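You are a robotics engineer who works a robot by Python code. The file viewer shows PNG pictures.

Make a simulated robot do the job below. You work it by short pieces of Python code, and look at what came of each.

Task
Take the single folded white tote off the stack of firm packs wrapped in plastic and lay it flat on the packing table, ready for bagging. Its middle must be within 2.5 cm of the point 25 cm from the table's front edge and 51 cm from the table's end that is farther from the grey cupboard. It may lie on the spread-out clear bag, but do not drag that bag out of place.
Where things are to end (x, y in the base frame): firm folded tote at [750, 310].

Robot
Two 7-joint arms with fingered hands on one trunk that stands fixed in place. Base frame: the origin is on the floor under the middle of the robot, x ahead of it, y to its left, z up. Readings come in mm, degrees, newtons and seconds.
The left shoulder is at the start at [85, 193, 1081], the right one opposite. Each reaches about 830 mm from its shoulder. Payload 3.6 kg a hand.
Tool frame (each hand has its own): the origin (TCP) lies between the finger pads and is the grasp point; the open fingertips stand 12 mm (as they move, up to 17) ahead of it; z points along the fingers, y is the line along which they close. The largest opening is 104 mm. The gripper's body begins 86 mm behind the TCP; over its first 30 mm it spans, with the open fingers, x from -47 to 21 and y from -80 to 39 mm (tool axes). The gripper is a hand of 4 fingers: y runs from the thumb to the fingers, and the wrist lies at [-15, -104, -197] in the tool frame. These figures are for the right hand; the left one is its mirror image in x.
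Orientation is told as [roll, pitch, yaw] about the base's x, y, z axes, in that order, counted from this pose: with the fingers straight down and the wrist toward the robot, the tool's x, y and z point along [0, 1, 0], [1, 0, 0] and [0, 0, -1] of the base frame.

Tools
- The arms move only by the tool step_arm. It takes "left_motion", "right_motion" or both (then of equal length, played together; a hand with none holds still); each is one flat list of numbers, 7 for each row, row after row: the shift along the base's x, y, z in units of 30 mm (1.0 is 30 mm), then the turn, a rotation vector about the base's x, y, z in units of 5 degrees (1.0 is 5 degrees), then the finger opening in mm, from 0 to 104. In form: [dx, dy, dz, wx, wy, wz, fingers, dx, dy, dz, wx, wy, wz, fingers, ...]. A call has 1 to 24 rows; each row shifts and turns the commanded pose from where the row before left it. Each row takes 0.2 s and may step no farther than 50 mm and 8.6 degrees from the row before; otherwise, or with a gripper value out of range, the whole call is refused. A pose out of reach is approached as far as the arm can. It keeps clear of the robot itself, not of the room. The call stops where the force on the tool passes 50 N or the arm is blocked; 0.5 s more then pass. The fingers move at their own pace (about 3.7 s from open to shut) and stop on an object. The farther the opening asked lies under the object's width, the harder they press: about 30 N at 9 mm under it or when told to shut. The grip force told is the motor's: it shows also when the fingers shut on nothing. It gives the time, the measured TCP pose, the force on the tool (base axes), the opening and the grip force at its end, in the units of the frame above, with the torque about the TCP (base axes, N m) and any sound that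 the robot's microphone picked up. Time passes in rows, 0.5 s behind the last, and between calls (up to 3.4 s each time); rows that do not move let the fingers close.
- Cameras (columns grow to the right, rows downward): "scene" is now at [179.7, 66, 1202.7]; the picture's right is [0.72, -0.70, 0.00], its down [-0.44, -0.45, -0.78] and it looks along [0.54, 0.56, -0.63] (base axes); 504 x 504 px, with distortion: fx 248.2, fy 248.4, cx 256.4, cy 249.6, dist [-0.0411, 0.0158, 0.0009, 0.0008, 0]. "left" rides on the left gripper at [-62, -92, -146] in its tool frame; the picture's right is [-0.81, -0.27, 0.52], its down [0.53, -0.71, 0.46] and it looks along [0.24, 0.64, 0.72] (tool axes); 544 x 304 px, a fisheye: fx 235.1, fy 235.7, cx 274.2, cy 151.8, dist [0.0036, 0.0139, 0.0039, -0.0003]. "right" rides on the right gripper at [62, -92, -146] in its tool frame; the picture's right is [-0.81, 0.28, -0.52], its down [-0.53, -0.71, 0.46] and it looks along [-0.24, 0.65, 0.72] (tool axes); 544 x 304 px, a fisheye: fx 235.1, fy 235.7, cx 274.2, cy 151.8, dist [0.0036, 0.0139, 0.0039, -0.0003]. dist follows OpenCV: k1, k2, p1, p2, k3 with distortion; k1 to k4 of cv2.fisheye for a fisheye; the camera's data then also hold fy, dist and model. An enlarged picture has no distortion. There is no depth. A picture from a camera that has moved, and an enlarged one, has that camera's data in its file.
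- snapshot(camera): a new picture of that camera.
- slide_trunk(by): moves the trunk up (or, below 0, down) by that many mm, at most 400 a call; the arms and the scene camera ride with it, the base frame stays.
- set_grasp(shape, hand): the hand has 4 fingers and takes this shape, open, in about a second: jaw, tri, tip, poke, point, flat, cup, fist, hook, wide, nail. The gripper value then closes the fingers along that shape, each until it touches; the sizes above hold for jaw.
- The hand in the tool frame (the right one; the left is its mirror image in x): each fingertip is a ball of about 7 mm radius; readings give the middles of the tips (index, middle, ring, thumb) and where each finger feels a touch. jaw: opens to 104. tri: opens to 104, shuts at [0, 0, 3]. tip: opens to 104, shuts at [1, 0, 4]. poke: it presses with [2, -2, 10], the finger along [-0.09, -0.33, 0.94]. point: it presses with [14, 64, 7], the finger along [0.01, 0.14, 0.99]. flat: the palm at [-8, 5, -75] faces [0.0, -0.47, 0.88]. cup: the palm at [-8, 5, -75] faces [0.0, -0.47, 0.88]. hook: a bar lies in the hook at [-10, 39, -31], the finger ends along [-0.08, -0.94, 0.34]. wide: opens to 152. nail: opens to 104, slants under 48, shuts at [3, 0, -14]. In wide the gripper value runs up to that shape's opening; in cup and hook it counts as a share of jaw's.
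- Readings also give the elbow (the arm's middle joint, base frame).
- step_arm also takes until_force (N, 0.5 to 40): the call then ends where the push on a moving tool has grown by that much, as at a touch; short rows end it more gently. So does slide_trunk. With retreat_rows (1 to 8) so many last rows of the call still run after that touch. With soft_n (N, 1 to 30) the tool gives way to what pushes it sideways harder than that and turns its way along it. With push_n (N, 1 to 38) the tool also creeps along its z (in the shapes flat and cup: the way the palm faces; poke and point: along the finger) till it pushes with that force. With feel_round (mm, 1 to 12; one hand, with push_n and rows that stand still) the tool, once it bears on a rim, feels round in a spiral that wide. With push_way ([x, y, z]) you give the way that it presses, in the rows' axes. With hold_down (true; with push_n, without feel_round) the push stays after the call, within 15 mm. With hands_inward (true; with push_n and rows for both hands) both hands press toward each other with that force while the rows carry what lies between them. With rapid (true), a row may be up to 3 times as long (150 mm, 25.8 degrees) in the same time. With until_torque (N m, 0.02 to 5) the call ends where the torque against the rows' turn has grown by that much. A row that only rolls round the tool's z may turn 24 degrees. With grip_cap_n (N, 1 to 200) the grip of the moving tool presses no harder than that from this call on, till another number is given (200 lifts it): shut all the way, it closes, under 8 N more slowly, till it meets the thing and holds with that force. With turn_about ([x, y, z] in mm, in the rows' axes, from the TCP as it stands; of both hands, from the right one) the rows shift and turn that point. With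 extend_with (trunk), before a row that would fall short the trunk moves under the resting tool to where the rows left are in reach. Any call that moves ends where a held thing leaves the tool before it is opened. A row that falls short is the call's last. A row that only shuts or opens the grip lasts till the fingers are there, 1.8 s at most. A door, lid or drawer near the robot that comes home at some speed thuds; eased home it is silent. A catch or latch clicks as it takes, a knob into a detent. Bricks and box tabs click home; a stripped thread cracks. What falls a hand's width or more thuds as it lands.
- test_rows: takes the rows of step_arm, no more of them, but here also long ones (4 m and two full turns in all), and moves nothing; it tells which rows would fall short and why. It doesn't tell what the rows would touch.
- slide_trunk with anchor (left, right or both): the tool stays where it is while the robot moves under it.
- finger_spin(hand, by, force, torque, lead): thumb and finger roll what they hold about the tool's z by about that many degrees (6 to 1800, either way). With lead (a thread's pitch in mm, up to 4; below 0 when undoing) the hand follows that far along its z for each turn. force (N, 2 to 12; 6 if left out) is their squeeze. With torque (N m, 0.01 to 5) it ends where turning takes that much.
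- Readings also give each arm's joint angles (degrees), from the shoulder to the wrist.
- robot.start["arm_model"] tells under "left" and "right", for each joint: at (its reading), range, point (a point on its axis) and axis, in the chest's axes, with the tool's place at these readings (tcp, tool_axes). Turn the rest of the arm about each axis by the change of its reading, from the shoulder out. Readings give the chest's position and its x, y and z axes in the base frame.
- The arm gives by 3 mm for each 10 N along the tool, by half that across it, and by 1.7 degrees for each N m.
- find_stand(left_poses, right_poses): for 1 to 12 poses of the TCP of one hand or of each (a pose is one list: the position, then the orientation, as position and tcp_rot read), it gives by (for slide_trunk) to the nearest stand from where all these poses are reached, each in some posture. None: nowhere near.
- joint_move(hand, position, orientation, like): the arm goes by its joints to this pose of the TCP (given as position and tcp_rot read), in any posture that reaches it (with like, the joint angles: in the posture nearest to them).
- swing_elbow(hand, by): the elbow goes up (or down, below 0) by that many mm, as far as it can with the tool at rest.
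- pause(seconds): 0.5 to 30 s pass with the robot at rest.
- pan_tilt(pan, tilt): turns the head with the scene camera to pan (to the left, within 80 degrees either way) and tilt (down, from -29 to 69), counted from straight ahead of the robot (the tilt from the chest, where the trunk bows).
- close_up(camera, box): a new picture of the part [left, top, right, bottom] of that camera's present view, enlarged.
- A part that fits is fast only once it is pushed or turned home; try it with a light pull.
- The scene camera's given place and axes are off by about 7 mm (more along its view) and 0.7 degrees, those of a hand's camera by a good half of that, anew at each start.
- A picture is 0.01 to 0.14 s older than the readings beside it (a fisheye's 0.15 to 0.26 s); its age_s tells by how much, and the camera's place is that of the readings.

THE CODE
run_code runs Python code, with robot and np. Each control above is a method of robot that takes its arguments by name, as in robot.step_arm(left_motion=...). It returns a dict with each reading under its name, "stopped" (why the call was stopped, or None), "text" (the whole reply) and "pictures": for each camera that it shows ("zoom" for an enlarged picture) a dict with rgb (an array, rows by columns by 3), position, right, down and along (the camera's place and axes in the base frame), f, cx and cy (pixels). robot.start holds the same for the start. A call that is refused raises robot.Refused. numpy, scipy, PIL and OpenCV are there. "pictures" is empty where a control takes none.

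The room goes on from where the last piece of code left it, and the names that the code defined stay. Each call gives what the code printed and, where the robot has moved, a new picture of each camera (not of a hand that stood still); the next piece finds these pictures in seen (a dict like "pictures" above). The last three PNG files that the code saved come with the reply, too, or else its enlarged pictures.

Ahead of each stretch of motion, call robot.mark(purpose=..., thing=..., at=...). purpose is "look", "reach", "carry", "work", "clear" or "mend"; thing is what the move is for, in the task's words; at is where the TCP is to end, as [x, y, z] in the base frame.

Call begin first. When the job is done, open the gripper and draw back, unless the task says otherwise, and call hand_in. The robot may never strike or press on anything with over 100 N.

Request:
begin()

```text
The code runs in /workdir/runs/start0.
time: 0.0
left_position: [399.2, 421.1, 1001.8]
left_tcp_rot: [0.1, 0.0, 0.1]
left_wrist_force: [0.0, -0.3, 0.4]
left_torque: [-0.02, 0.02, 0.01]
left_finger_gap: 103.7
left_gripper_force: 0.1
left_shape: jaw
left_fingertips: [[-5.1, 57.8, 3.1], [11.1, 58.6, 3.4], [28.0, 60.7, 0.3], [-0.5, -59.2, 2.4]]
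left_joint angles: [28.0, 70.8, 46.8, 121.7, 79.3, -99.4, 17.2]
left_elbow: [97.2, 495.8, 999.1]
right_position: [471.8, 16.7, 1039.2]
right_tcp_rot: [0.0, 0.0, -0.1]
right_wrist_force: [0.0, 0.0, 0.8]
right_torque: [0.0, -0.01, 0.06]
right_finger_gap: 103.7
right_gripper_force: 0.0
right_shape: jaw
right_fingertips: [[5.8, 58.4, 3.3], [-11.3, 58.8, 3.9], [-28.1, 59.1, 0.1], [0.3, -58.9, 1.8]]
right_joint angles: [139.9, 21.5, -76.9, 114.1, -105.9, 102.3, -91.4]
right_elbow: [372.2, -278.4, 1172.2]
trunk travel left (down, up): [-311.0, 225.0]
chest position: [68.5, -0.6, 1091.6]
chest axes: [[0.832, 0.0003, -0.5547], [-0.0004, 1.0, 0.0], [0.5547, 0.0002, 0.832]]
head pan, tilt: [45.8, 39.1]
at 0 s; pictures: scene, right, left
```

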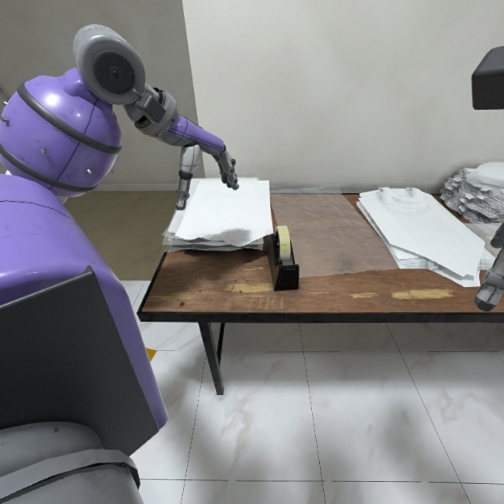

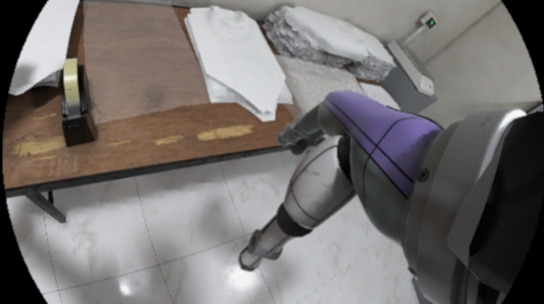

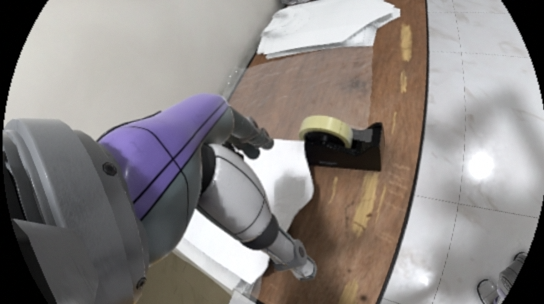

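```python
print(robot.start['arm_model'])
print({k:v for k,v in robot.start['pictures']['scene'].items() if k!='rgb'})
import cv2
from PIL import Image
P0=robot.start['pictures']
z0=robot.close_up(camera='scene',box=[250,120,504,374])
print({k:v for k,v in z0['pictures']['zoom'].items() if k!='rgb'})
z1=robot.close_up(camera='right',box=[240,0,460,130])
robot.mark(purpose='look',thing='stack of firm packs',at=[471.8,16.7,1039.2])
r=robot.pan_tilt(pan=5,tilt=25)
print(r['text'])
```

```text
{'left': {'at': [27.97, 70.81, 46.83, 121.69, 79.29, -99.36, 17.24], 'range': [[-66.0, 170.0], [-23.0, 147.0], [-147.0, 147.0], [2.0, 144.0], [-164.0, 164.0], [-115.0, 115.0], [-172.0, 172.0]], 'point': [[20.0, 124.6, 0.0], [20.0, 192.6, 0.0], [34.4, 281.0, -27.2], [76.3, 494.3, -63.5], [99.0, 494.4, 30.5], [130.0, 437.2, 215.2], [181.9, 437.2, 197.0]], 'axis': [[0.0, -1.0, 0.0], [0.8832, 0.0, 0.469], [-0.1542, -0.9444, 0.2903], [0.9472, -0.2249, -0.2286], [-0.1582, 0.2922, -0.9432], [-0.0979, -0.9551, -0.2795], [-0.9437, 0.0, 0.3307]], 'slides': [False, False, False, False, False, False, False], 'tcp': [326.3, 422.2, 109.0], 'tool_axes': [[-0.0001, 1.0, -0.0002], [0.8321, 0.0002, 0.5547], [0.5547, -0.0001, -0.8321]]}, 'right': {'at': [139.88, 21.48, -76.86, 114.06, -105.89, 102.3, -91.39], 'range': [[-66.0, 170.0], [-23.0, 147.0], [-147.0, 147.0], [2.0, 144.0], [-164.0, 164.0], [-115.0, 115.0], [-172.0, 172.0]], 'point': [[20.0, -124.6, 0.0], [20.0, -192.6, 0.0], [76.1, -226.9, 66.6], [208.7, -280.4, 234.2], [207.5, -189.4, 266.7], [169.7, 1.9, 284.8], [221.6, 1.9, 266.7]], 'axis': [[0.0, -1.0, 0.0], [0.7647, 0.0, -0.6444], [0.5997, -0.3661, 0.7116], [-0.7983, -0.2115, 0.5639], [-0.1934, 0.9767, 0.0926], [-0.3301, 0.0241, -0.9437], [0.9439, 0.0001, -0.3302]], 'slides': [False, False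, False, False, False, False, False], 'tcp': [366.1, 16.9, 178.8], 'tool_axes': [[-0.0001, 1.0, 0.0], [0.8317, 0.0001, 0.5552], [0.5552, 0.0, -0.8317]]}}
{'position': array([ 179.7,   66. , 1202.7]), 'right': array([ 0.7174, -0.6967,  0.    ]), 'down': array([-0.4391, -0.4521, -0.7764]), 'along': array([ 0.5409,  0.5569, -0.6303]), 'f': 248.2, 'cx': 256.4, 'cy': 249.6, 'fy': 248.4, 'dist': array([-0.0411,  0.0158,  0.0009,  0.0008,  0.    ]), 'model': 'radial', 'age_s': 0.033}
{'position': array([ 179.7,   66. , 1202.7]), 'right': array([ 0.7174, -0.6967,  0.    ]), 'down': array([-0.4391, -0.4521, -0.7764]), 'along': array([ 0.5409,  0.5569, -0.6303]), 'f': 480.3, 'cx': 12.6, 'cy': 257.9, 'age_s': 0.033}
time: 1.5
left_position: [399.4, 420.9, 1001.8]
left_tcp_rot: [0.1, 0.0, 0.1]
left_wrist_force: [0.0, -0.8, -0.2]
left_torque: [0.01, 0.01, 0.0]
left_finger_gap: 103.7
left_gripper_force: 0.2
left_shape: jaw
left_fingertips: [[-5.1, 57.8, 3.1], [11.1, 58.6, 3.4], [28.0, 60.7, 0.3], [-0.5, -59.2, 2.4]]
left_joint angles: [28.0, 70.8, 46.8, 121.7, 79.3, -99.4, 17.3]
left_elbow: [97.2, 495.8, 999.1]
right_position: [471.8, 16.7, 1039.2]
right_tcp_rot: [0.0, 0.0, -0.1]
right_wrist_force: [-0.6, -0.6, 0.8]
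right_torque: [0.0, 0.04, -0.03]
right_finger_gap: 103.7
right_gripper_force: 0.0
right_shape: jaw
right_fingertips: [[5.8, 58.4, 3.3], [-11.3, 58.8, 3.9], [-28.1, 59.1, 0.1], [0.3, -58.9, 1.8]]
right_joint angles: [139.9, 21.4, -76.9, 114.0, -105.9, 102.3, -91.4]
right_elbow: [372.2, -278.4, 1172.2]
trunk travel left (down, up): [-311.0, 225.0]
chest position: [68.5, -0.6, 1091.6]
chest axes: [[0.832, 0.0, -0.5547], [0.0, 1.0, 0.0], [0.5547, 0.0, 0.832]]
head pan, tilt: [5.0, 25.1]
at 1 s; pictures: scene, 002_zoom.png, 003_zoom.png
```

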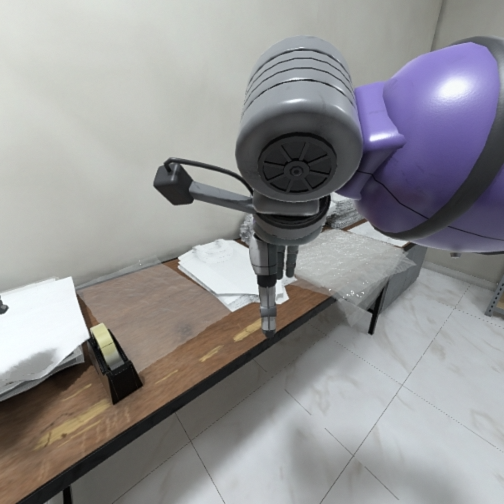

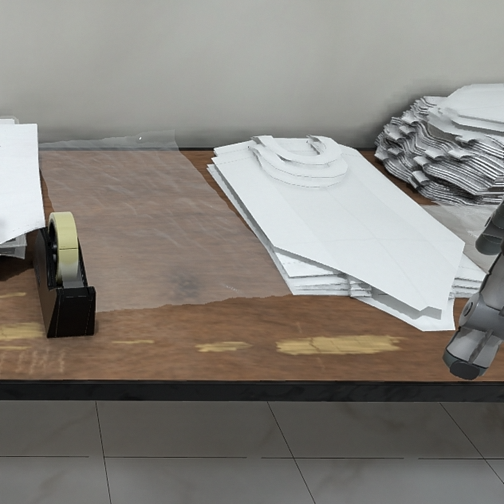

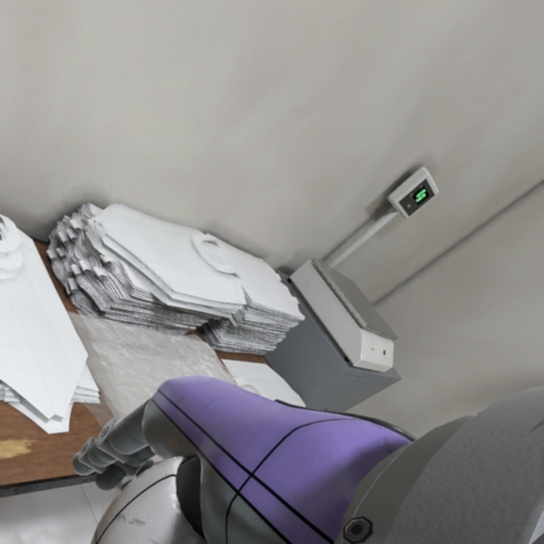

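```python
S1=seen['scene']
r=robot.pan_tilt(pan=52,tilt=30)
S2=r['pictures']['scene'] if r['pictures'] else robot.snapshot(camera='scene')['pictures']['scene']
print({k:v for k,v in S2.items() if k!='rgb'})
Image.fromarray(S2['rgb']).resize((1008,1008),Image.LANCZOS).save('s2.png')
```

```text
{'position': array([ 175.8,   76.8, 1217.9]), 'right': array([ 0.7873, -0.6165,  0.    ]), 'down': array([-0.3073, -0.3925, -0.8669]), 'along': array([ 0.5345,  0.6825, -0.4985]), 'f': 248.2, 'cx': 256.4, 'cy': 249.6, 'fy': 248.4, 'dist': array([-0.0411,  0.0158,  0.0009,  0.0008,  0.    ]), 'model': 'radial', 'age_s': 0.048}
at 3 s; pictures: scene, s2.png
```

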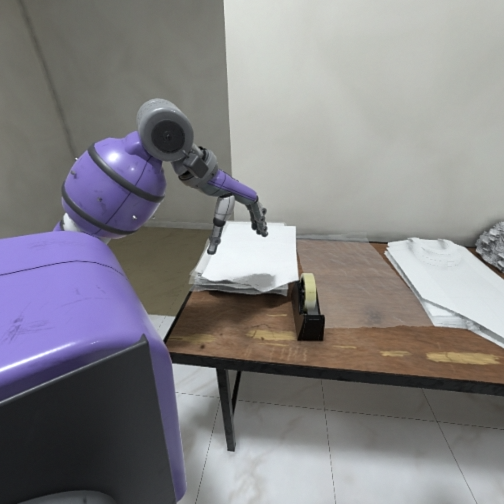

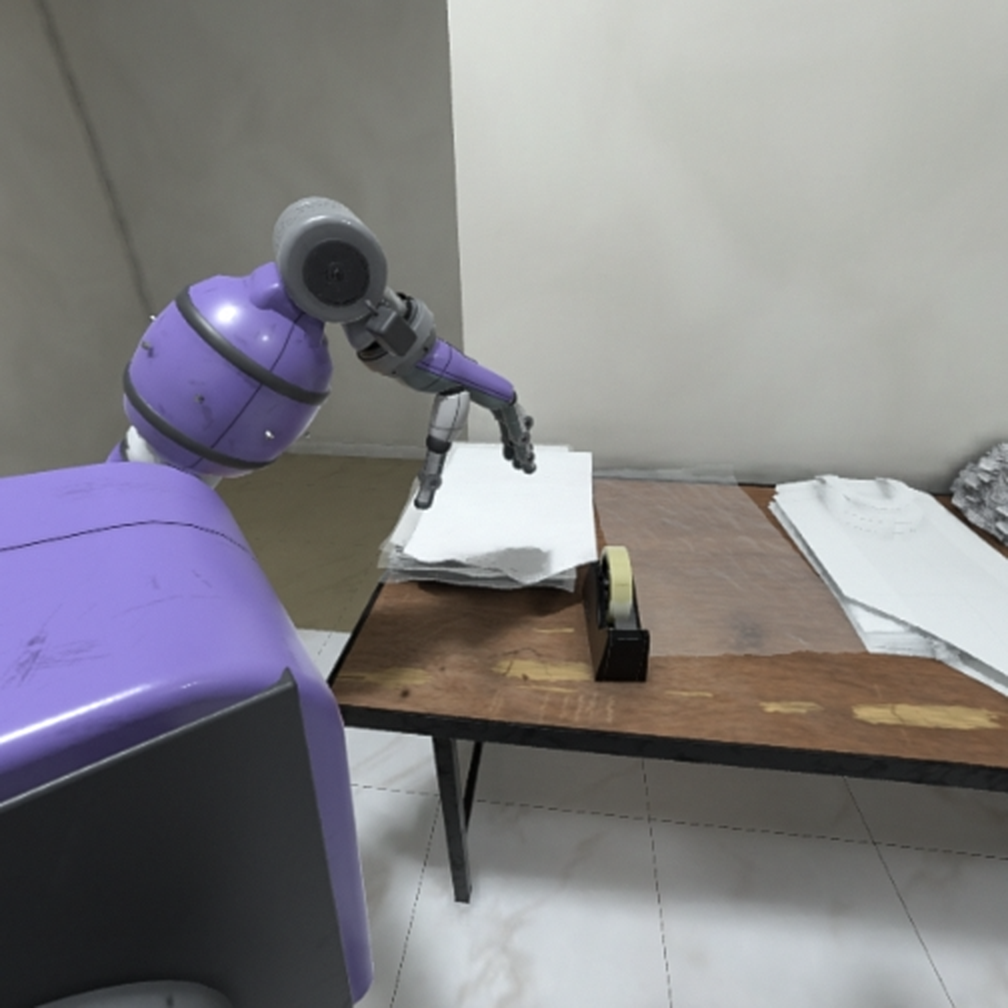

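```python
Z1=robot.close_up(camera='scene',box=[180,195,330,345])['pictures']['zoom']
Z2=robot.close_up(camera='left',box=[150,90,400,304])['pictures']['zoom']
Z3=robot.close_up(camera='right',box=[0,0,150,170])['pictures']['zoom']
for n,z in (('a',Z1),('b',Z2),('c',Z3)):
    print({k:v for k,v in z.items() if k!='rgb'}, z['rgb'].shape)
    im=Image.fromarray(z['rgb']); im.resize((im.width*2,im.height*2),Image.LANCZOS).save(n+'.png')
```

```text
{'position': array([ 175.8,   76.8, 1217.9]), 'right': array([ 0.7873, -0.6165,  0.    ]), 'down': array([-0.3073, -0.3925, -0.8669]), 'along': array([ 0.5345,  0.6825, -0.4985]), 'f': 827.1, 'cx': 256.9, 'cy': 183.4, 'age_s': 0.048} (504, 504, 3)
{'position': array([ 308. ,  359.9, 1146.8]), 'right': array([-0.2744, -0.8103, -0.5179]), 'down': array([-0.7129,  0.5327, -0.456 ]), 'along': array([ 0.6454,  0.244 , -0.7238]), 'f': 393.0, 'cx': 269.7, 'cy': 164.8, 'age_s': 0.232} (544, 544, 3)
{'position': array([ 379.5,   79.6, 1183.7]), 'right': array([ 0.275 , -0.8104,  0.5173]), 'down': array([-0.7126, -0.533 , -0.4561]), 'along': array([ 0.6453, -0.2432, -0.7242]), 'f': 126.8, 'cx': 271.8, 'cy': 271.8, 'age_s': 0.217} (544, 544, 3)
at 3 s; pictures: a.png, b.png, c.png
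```

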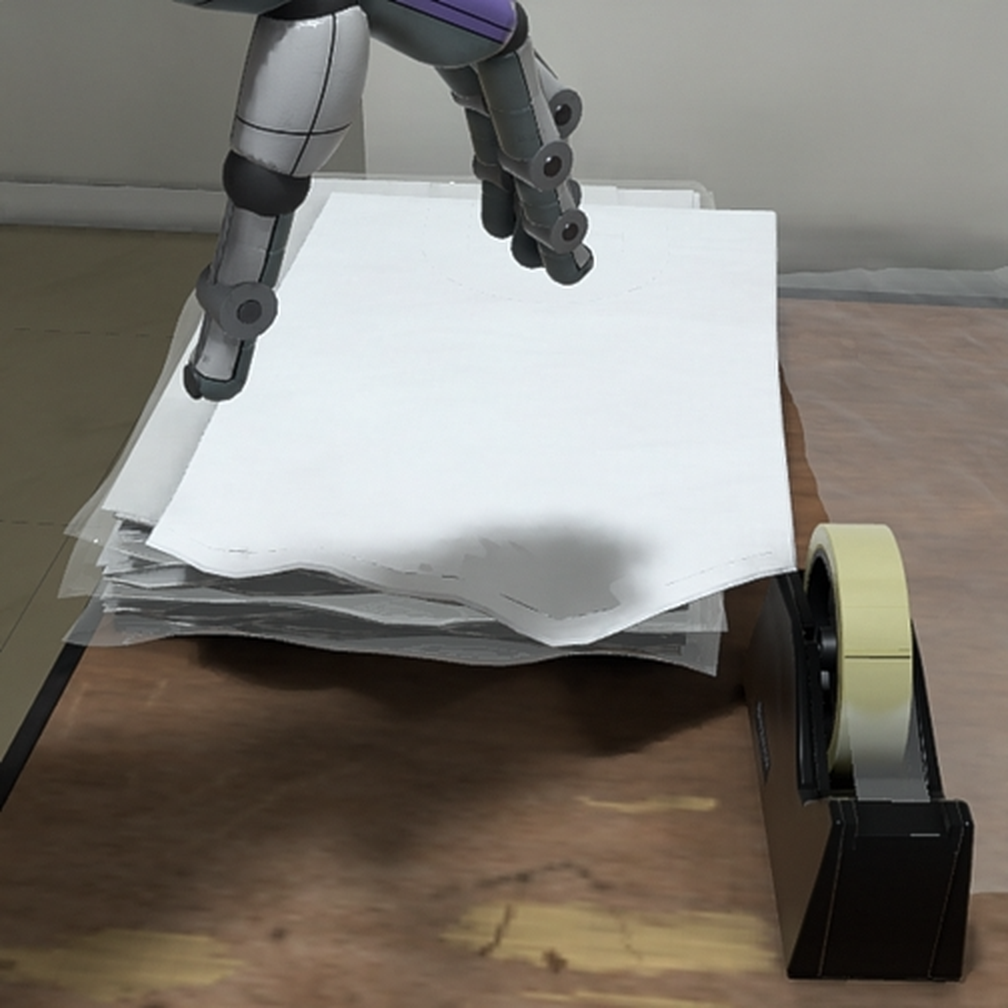

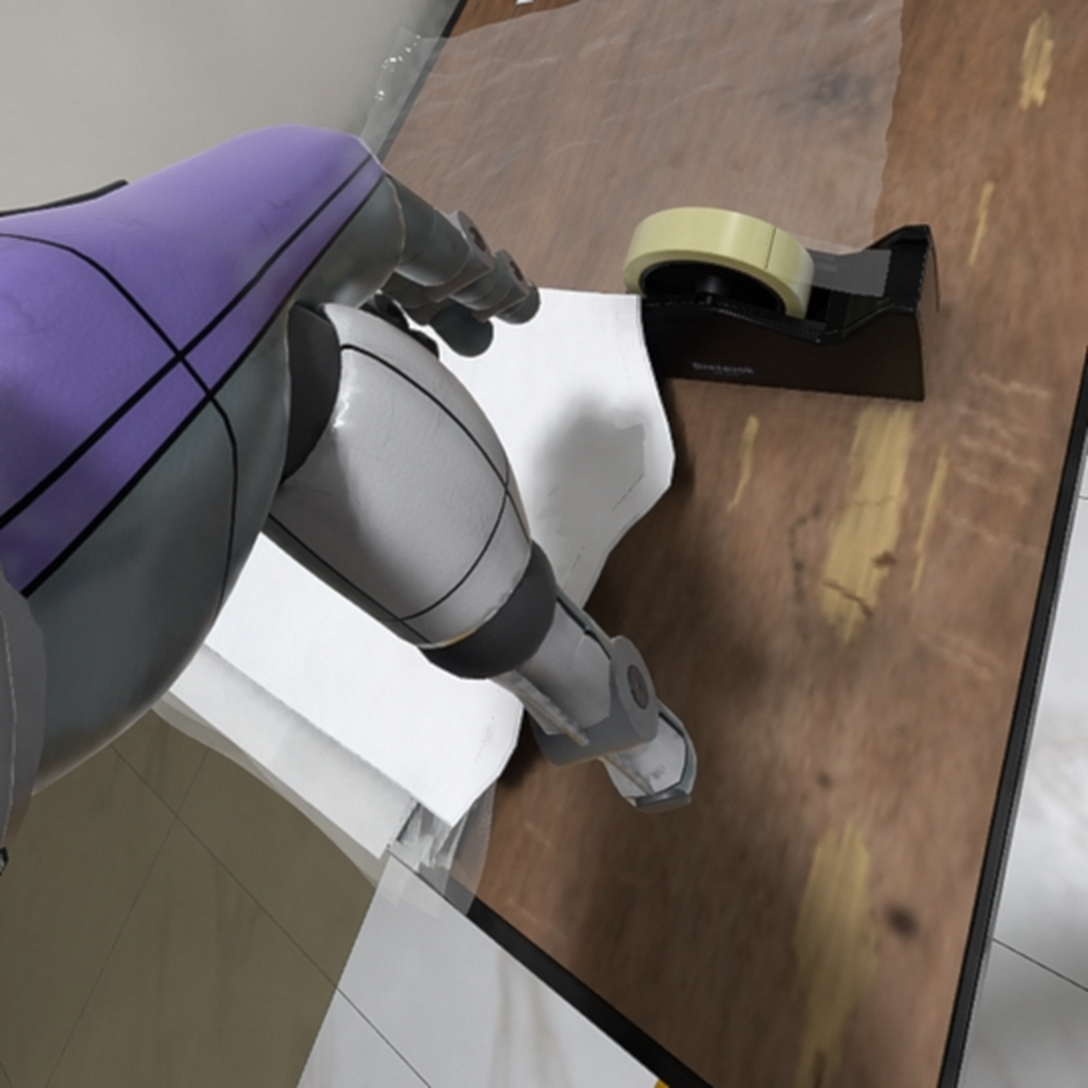

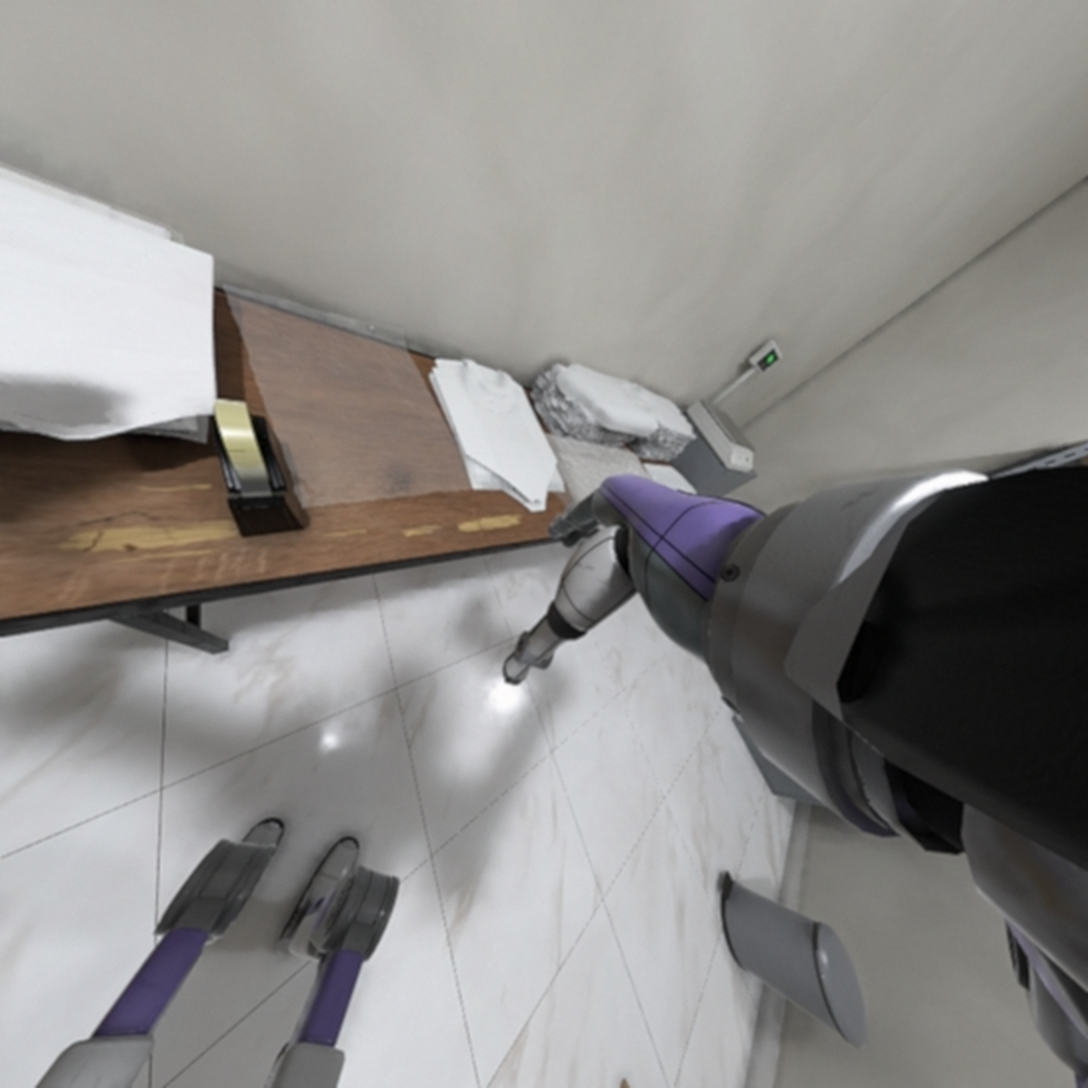

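```python
def ray(c,u,v):
    if 'dist' in c and c.get('model') is not None:
        K=np.array([[c['f'],0,c['cx']],[0,c['fy'],c['cy']],[0,0,1.]])
        p=np.array([[[u,v]]],float)
        if c['model']=='radial': q=cv2.undistortPoints(p,K,np.array(c['dist'],float))[0,0]
        else: q=cv2.fisheye.undistortPoints(p,K,np.array(c['dist'],float))[0,0]
    else: q=[(u-c['cx'])/c['f'],(v-c['cy'])/c['f']]
    d=q[0]*np.array(c['right'])+q[1]*np.array(c['down'])+np.array(c['along'])
    return np.array(c['position'],float),d/np.linalg.norm(d)
def tri(*obs):
    A=np.zeros((3,3));b=np.zeros(3);rs=[ray(*o) for o in obs]
    for o,d in rs:
        M=np.eye(3)-np.outer(d,d);A+=M;b+=M@o
    p=np.linalg.solve(A,b)
    return p.round(1),[round(float(np.linalg.norm(np.cross(p-o,d))),1) for o,d in rs]
def onz(c,u,v,z):
    o,d=ray(c,u,v);return (o+d*(z-o[2])/d[2]).round(1)
def proj(c,P):
    P=np.atleast_2d(P).astype(float)-c['position']
    X=np.stack([P@c['right'],P@c['down'],P@c['along']],1)
    if 'dist' in c and c.get('model') is not None:
        K=np.array([[c['f'],0,c['cx']],[0,c['fy'],c['cy']],[0,0,1.]])
        if c['model']=='radial': return cv2.projectPoints(X,np.zeros(3),np.zeros(3),K,np.array(c['dist'],float))[0][:,0]
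        return cv2.fisheye.projectPoints(X[None],np.zeros(3),np.zeros(3),K,np.array(c['dist'],float))[0][0]
    return np.stack([X[:,0]/X[:,2]*c['f']+c['cx'],X[:,1]/X[:,2]*c['f']+c['cy']],1)
h=lambda c,u,v:(c,u/2-.25,v/2-.25)
print('FR',tri(h(Z1,796,571),h(Z2,641,295),h(Z3,215,413)))
print('FL',tri(h(Z1,147,543),h(Z2,451,826)))
print('BR',tri(h(Z1,776,211),h(Z3,213,255)))
print('bump',tri(h(Z1,551,646),h(Z2,671,484)),tri(h(Z1,588,643),h(Z2,674,457)))
print('disp',tri(h(Z1,789,977),h(Z2,923,400),h(Z3,241,535)))
print('disp R',tri(h(Z1,964,979),h(Z3,308,527)))
print('knot',tri(h(Z1,553,960),h(Z2,884,560)))
print('knot2',tri(h(Z1,278,933),h(Z2,824,779)))
print('pack FL',tri(h(Z1,103,510),h(Z2,382,857)))
Z4=robot.close_up(camera='scene',box=[250,245,334,329])['pictures']['zoom']
Z5=robot.close_up(camera='right',box=[20,20,130,130])['pictures']['zoom']
Z6=robot.close_up(camera='scene',box=[180,235,264,319])['pictures']['zoom']
def show(*zs):
    for n,z in zip('abc',zs):
        im=Image.fromarray(z['rgb']); im.resize((im.width*2,im.height*2),Image.LANCZOS).save(n+'.png')
show(Z4,Z5,Z6)
print({k:v for k,v in Z5.items() if k!='rgb'})
```

```text
FR (array([575.1, 408.9, 832.6]), [3.6, 4.2, 3.4])
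FL (array([382.6, 574.1, 841.3]), [2.2, 2.2])
BR (array([842.6, 679.4, 813.6]), [0.7, 0.7])
bump (array([468.7, 432.7, 837.2]), [2.2, 2.2]) (array([480.2, 426.5, 836.4]), [2.6, 2.6])
disp (array([486.1, 320.6, 755.3]), [2.3, 5.1, 3.9])
disp R (array([545.2, 289.4, 740. ]), [2.9, 2.9])
knot (array([423.1, 375. , 761.3]), [2.5, 2.5])
knot2 (array([355.7, 442.9, 761.7]), [2.2, 2.2])
pack FL (array([385.5, 620. , 830.4]), [1.7, 1.7])
{'position': array([ 379.5,   79.6, 1183.7]), 'right': array([ 0.275 , -0.8104,  0.5173]), 'down': array([-0.7126, -0.533 , -0.4561]), 'along': array([ 0.6453, -0.2432, -0.7242]), 'f': 266.9, 'cx': 572.2, 'cy': 572.2, 'age_s': 0.217}
at 3 s; pictures: a.png, b.png, c.png
```

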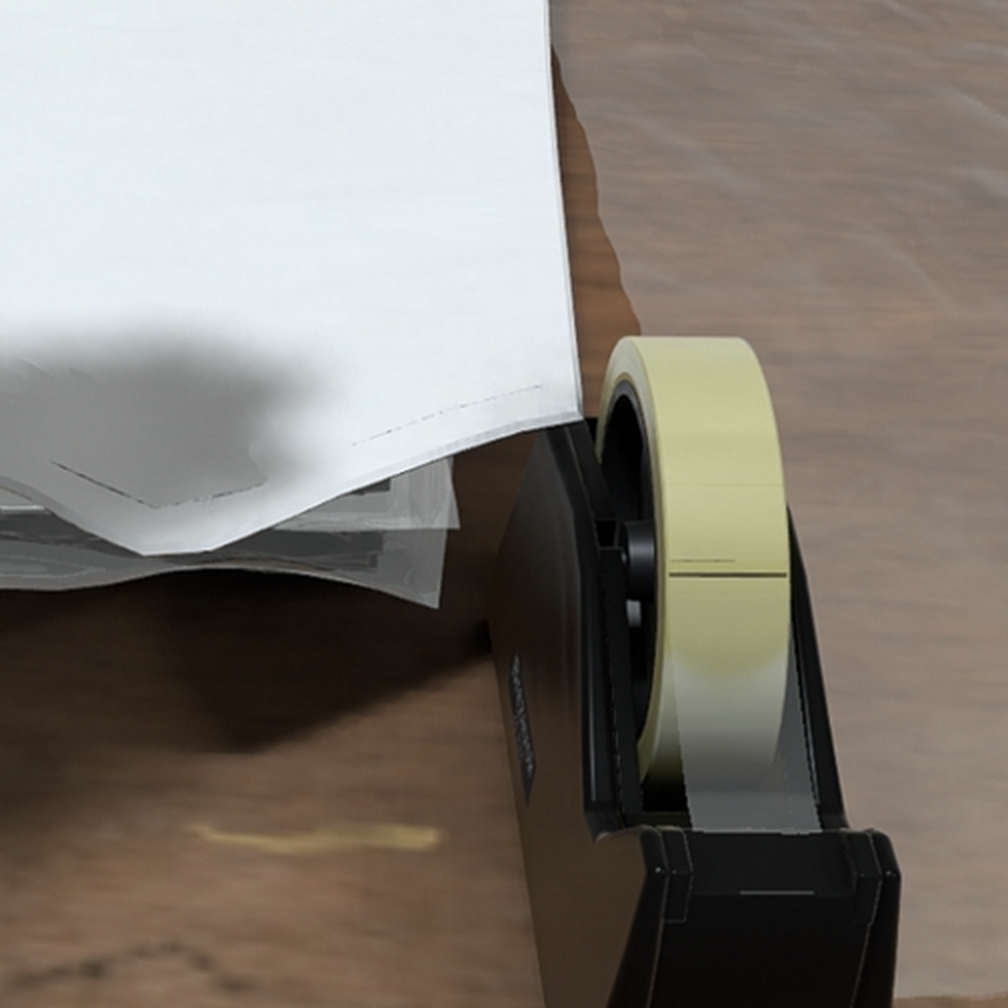

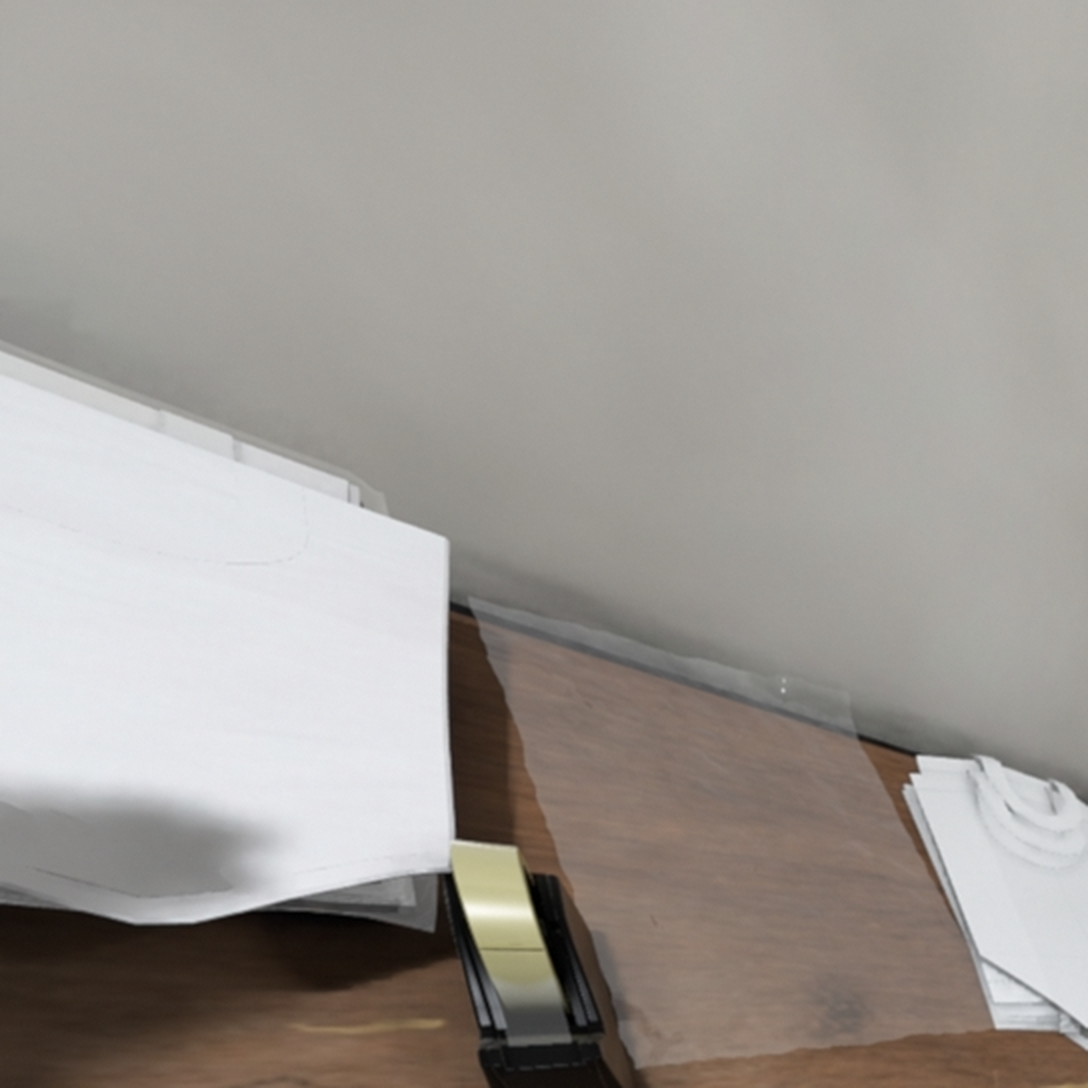

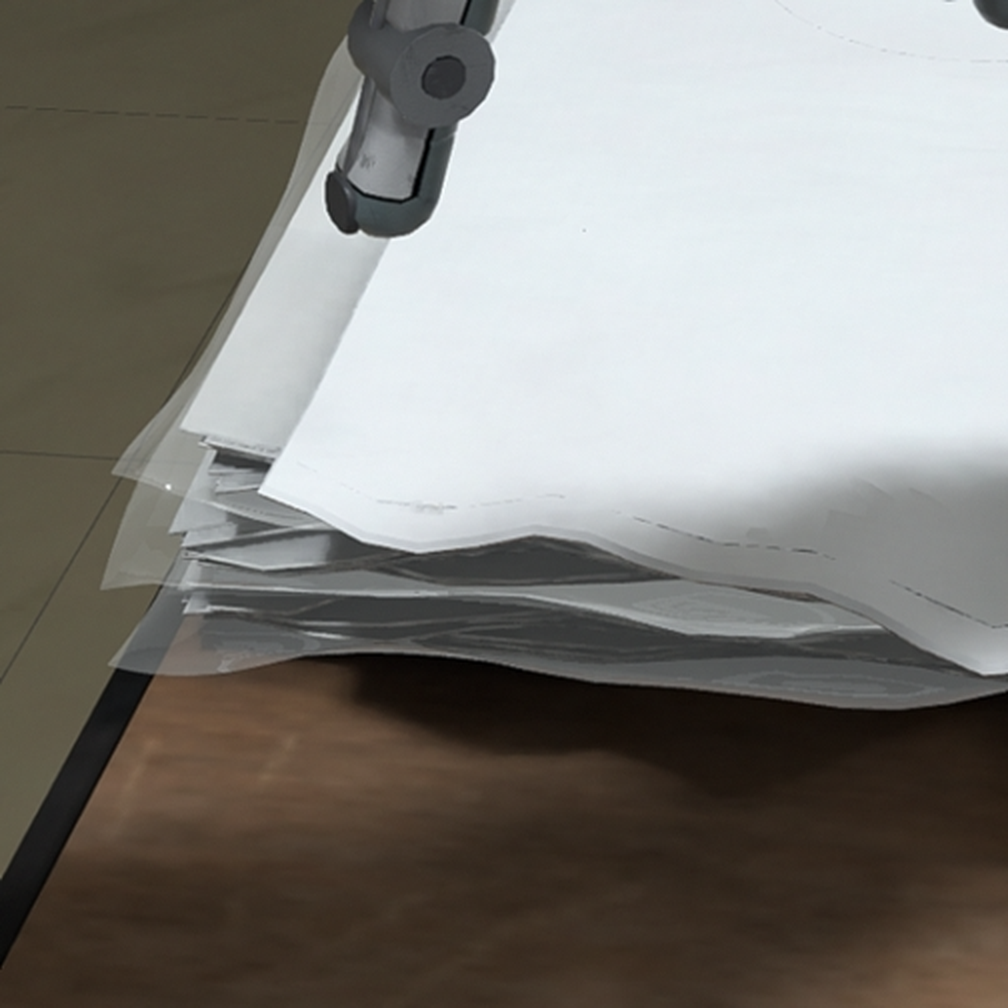

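```python
S0=P0['scene']
for zt in (750,760):
    a=onz(S0,139,313,zt); b=onz(S0,500,314,zt); print(zt,'front edge',a,b,np.degrees(np.arctan2(*(b-a)[1::-1])))
    a=onz(*h(Z2,1088,345),zt); b=onz(*h(Z2,947,1085),zt); print('  L front',a,b,np.degrees(np.arctan2(*(a-b)[1::-1])))
    a=onz(*h(Z2,466,915),zt); b=onz(*h(Z2,672,1085),zt); print('  L left',a,b,np.degrees(np.arctan2(*(a-b)[1::-1])))
for z in (830,835,840):
  print(z,[tuple(onz(*h(Z1,*p),z)[:2]) for p in [(796,571),(147,543),(331,193),(776,211),(551,646),(588,643)]])
U=np.array([np.cos(np.radians(-45)),np.sin(np.radians(-45)),0]);V=np.array([-U[1],U[0],0]);W=np.array([0,0,1.])
def ortho(c,z,u0=-350,u1=750,v0=400,v1=1200,s=1.0):
    uu,vv=np.meshgrid(np.arange(u0,u1,1/s),np.arange(v1,v0,-1/s))
    P=uu[...,None]*U+vv[...,None]*V+z*W
    px=proj(c,P.reshape(-1,3)).reshape(uu.shape+(2,)).astype(np.float32)
    im=cv2.remap(c['rgb'],px[...,0],px[...,1],cv2.INTER_CUBIC)
    for u in range(int(np.ceil(u0/50)*50),u1,50):
        x=int((u-u0)*s); 
        if u%100==0: cv2.putText(im,str(u),(x+2,12),0,0.4,(255,0,0),1)
        for v in range(int(np.ceil(v0/50)*50),v1,50):
            y=int((v1-v)*s); cv2.drawMarker(im,(x,y),(0,200,255),cv2.MARKER_CROSS,7,1)
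    for v in range(int(np.ceil(v0/100)*100),v1,100): cv2.putText(im,str(v),(2,int((v1-v)*s)),0,0.4,(255,0,0),1)
    T=np.array([750,310,0]); cv2.circle(im,(int((T@U-u0)*s),int((v1-T@V)*s)),int(25*s),(255,0,0),1)
    return im
Z7=robot.close_up(camera='scene',box=[155,130,495,470])['pictures']['zoom']
Image.fromarray(ortho(Z7,756)).save('a.png');Image.fromarray(ortho(Z1,835,-300,300,500,1150,1.6)).save('b.png');Image.fromarray(ortho(P0['left'],756)).save('c.png')
T=np.array([750,310,0]);print(T@U,T@V)
```

```text
750 front edge [225.7 487.8 750. ] [800.1 -76.3 750. ] -44.481659702245985
  L front [467.8 247.1 750. ] [257.7 453.1 750. ] -44.43546000017437
  L left [363.  640.2 750. ] [280.9 556.7 750. ] 45.48437306994007
760 front edge [224.7 478.5 760. ] [786.4 -73.1 760. ] -44.480219619270265
  L front [463.8 249.9 760. ] [258.9 450.8 760. ] -44.43524964055112
  L left [361.6 633.1 760. ] [281.5 551.8 760. ] 45.42598307664317
830 [(np.float64(580.0), np.float64(415.9)), (np.float64(390.6), np.float64(587.6)), (np.float64(632.8), np.float64(831.5)), (np.float64(816.5), np.float64(656.0)), (np.float64(476.8), np.float64(439.5)), (np.float64(488.5), np.float64(432.5))]
835 [(np.float64(574.8), np.float64(411.6)), (np.float64(387.8), np.float64(581.0)), (np.float64(626.9), np.float64(821.8)), (np.float64(808.2), np.float64(648.5)), (np.float64(472.9), np.float64(434.8)), (np.float64(484.5), np.float64(427.9))]
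840 [(np.float64(569.6), np.float64(407.2)), (np.float64(385.1), np.float64(574.4)), (np.float64(621.0), np.float64(812.0)), (np.float64(800.0), np.float64(641.1)), (np.float64(469.1), np.float64(430.2)), (np.float64(480.5), np.float64(423.3))]
311.126983722081 749.5331880577404
at 3 s; pictures: a.png, b.png, c.png
```

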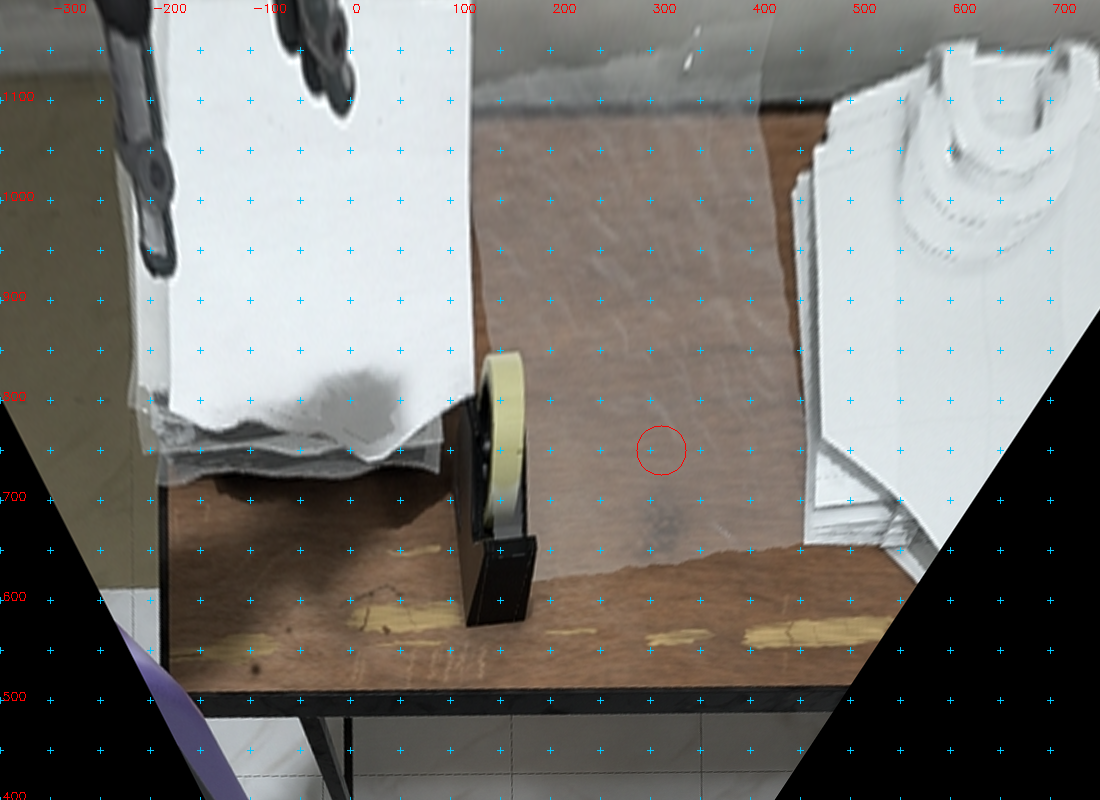

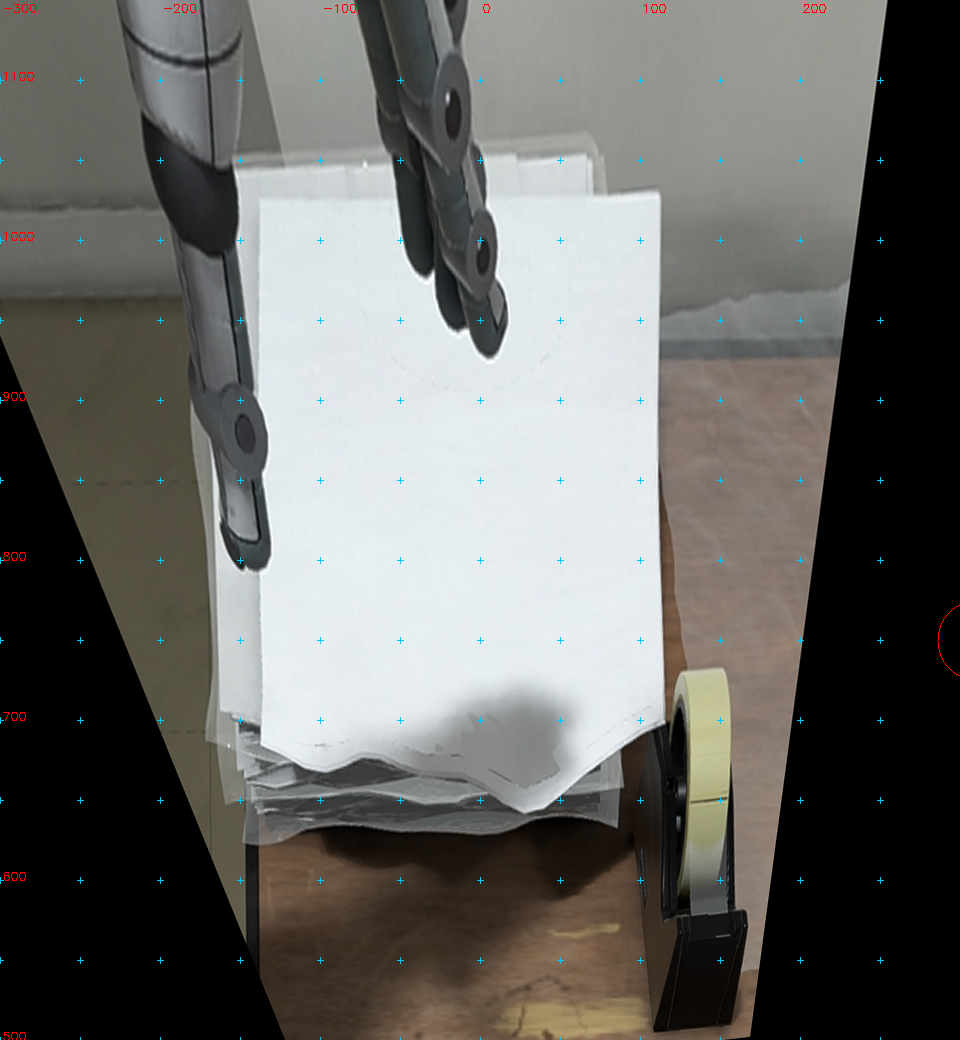

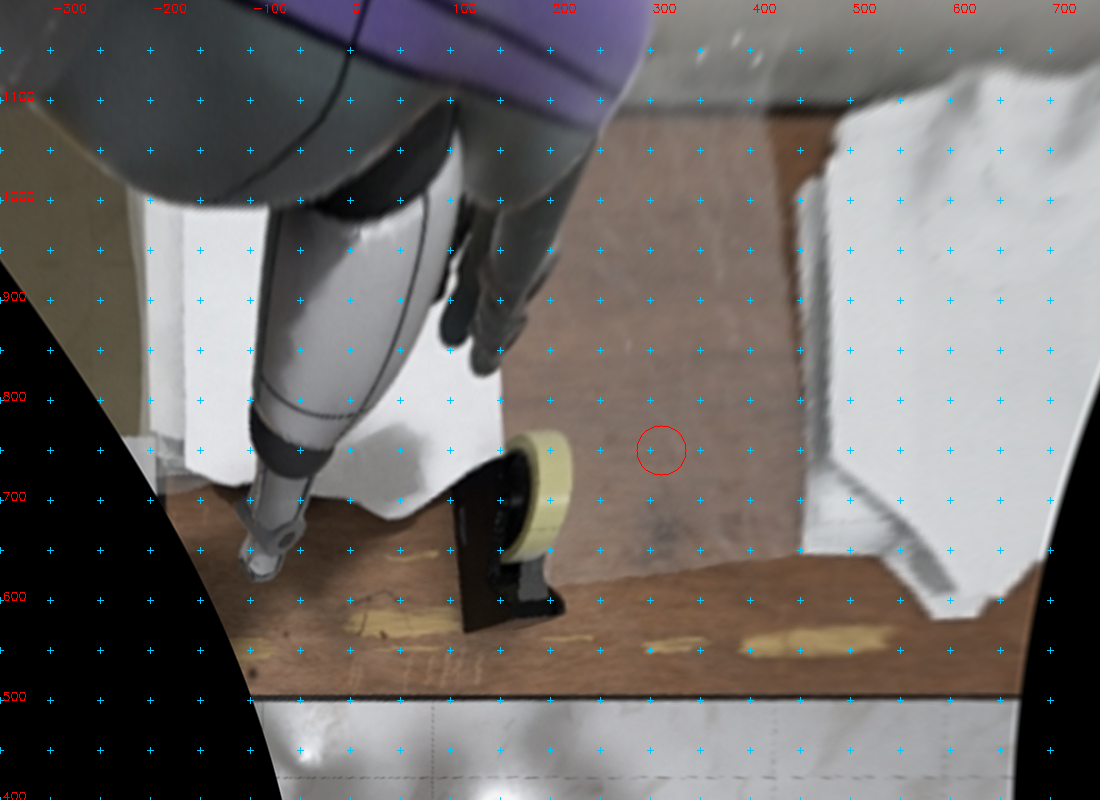

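```python
Z8=robot.close_up(camera='right',box=[45,30,215,200])['pictures']['zoom']
Z9=robot.close_up(camera='left',box=[250,0,440,190])['pictures']['zoom']
Z10=robot.close_up(camera='scene',box=[280,220,460,400])['pictures']['zoom']
show(Z8,Z9,Z10)
```

```text
at 3 s; pictures: a.png, b.png, c.png
```

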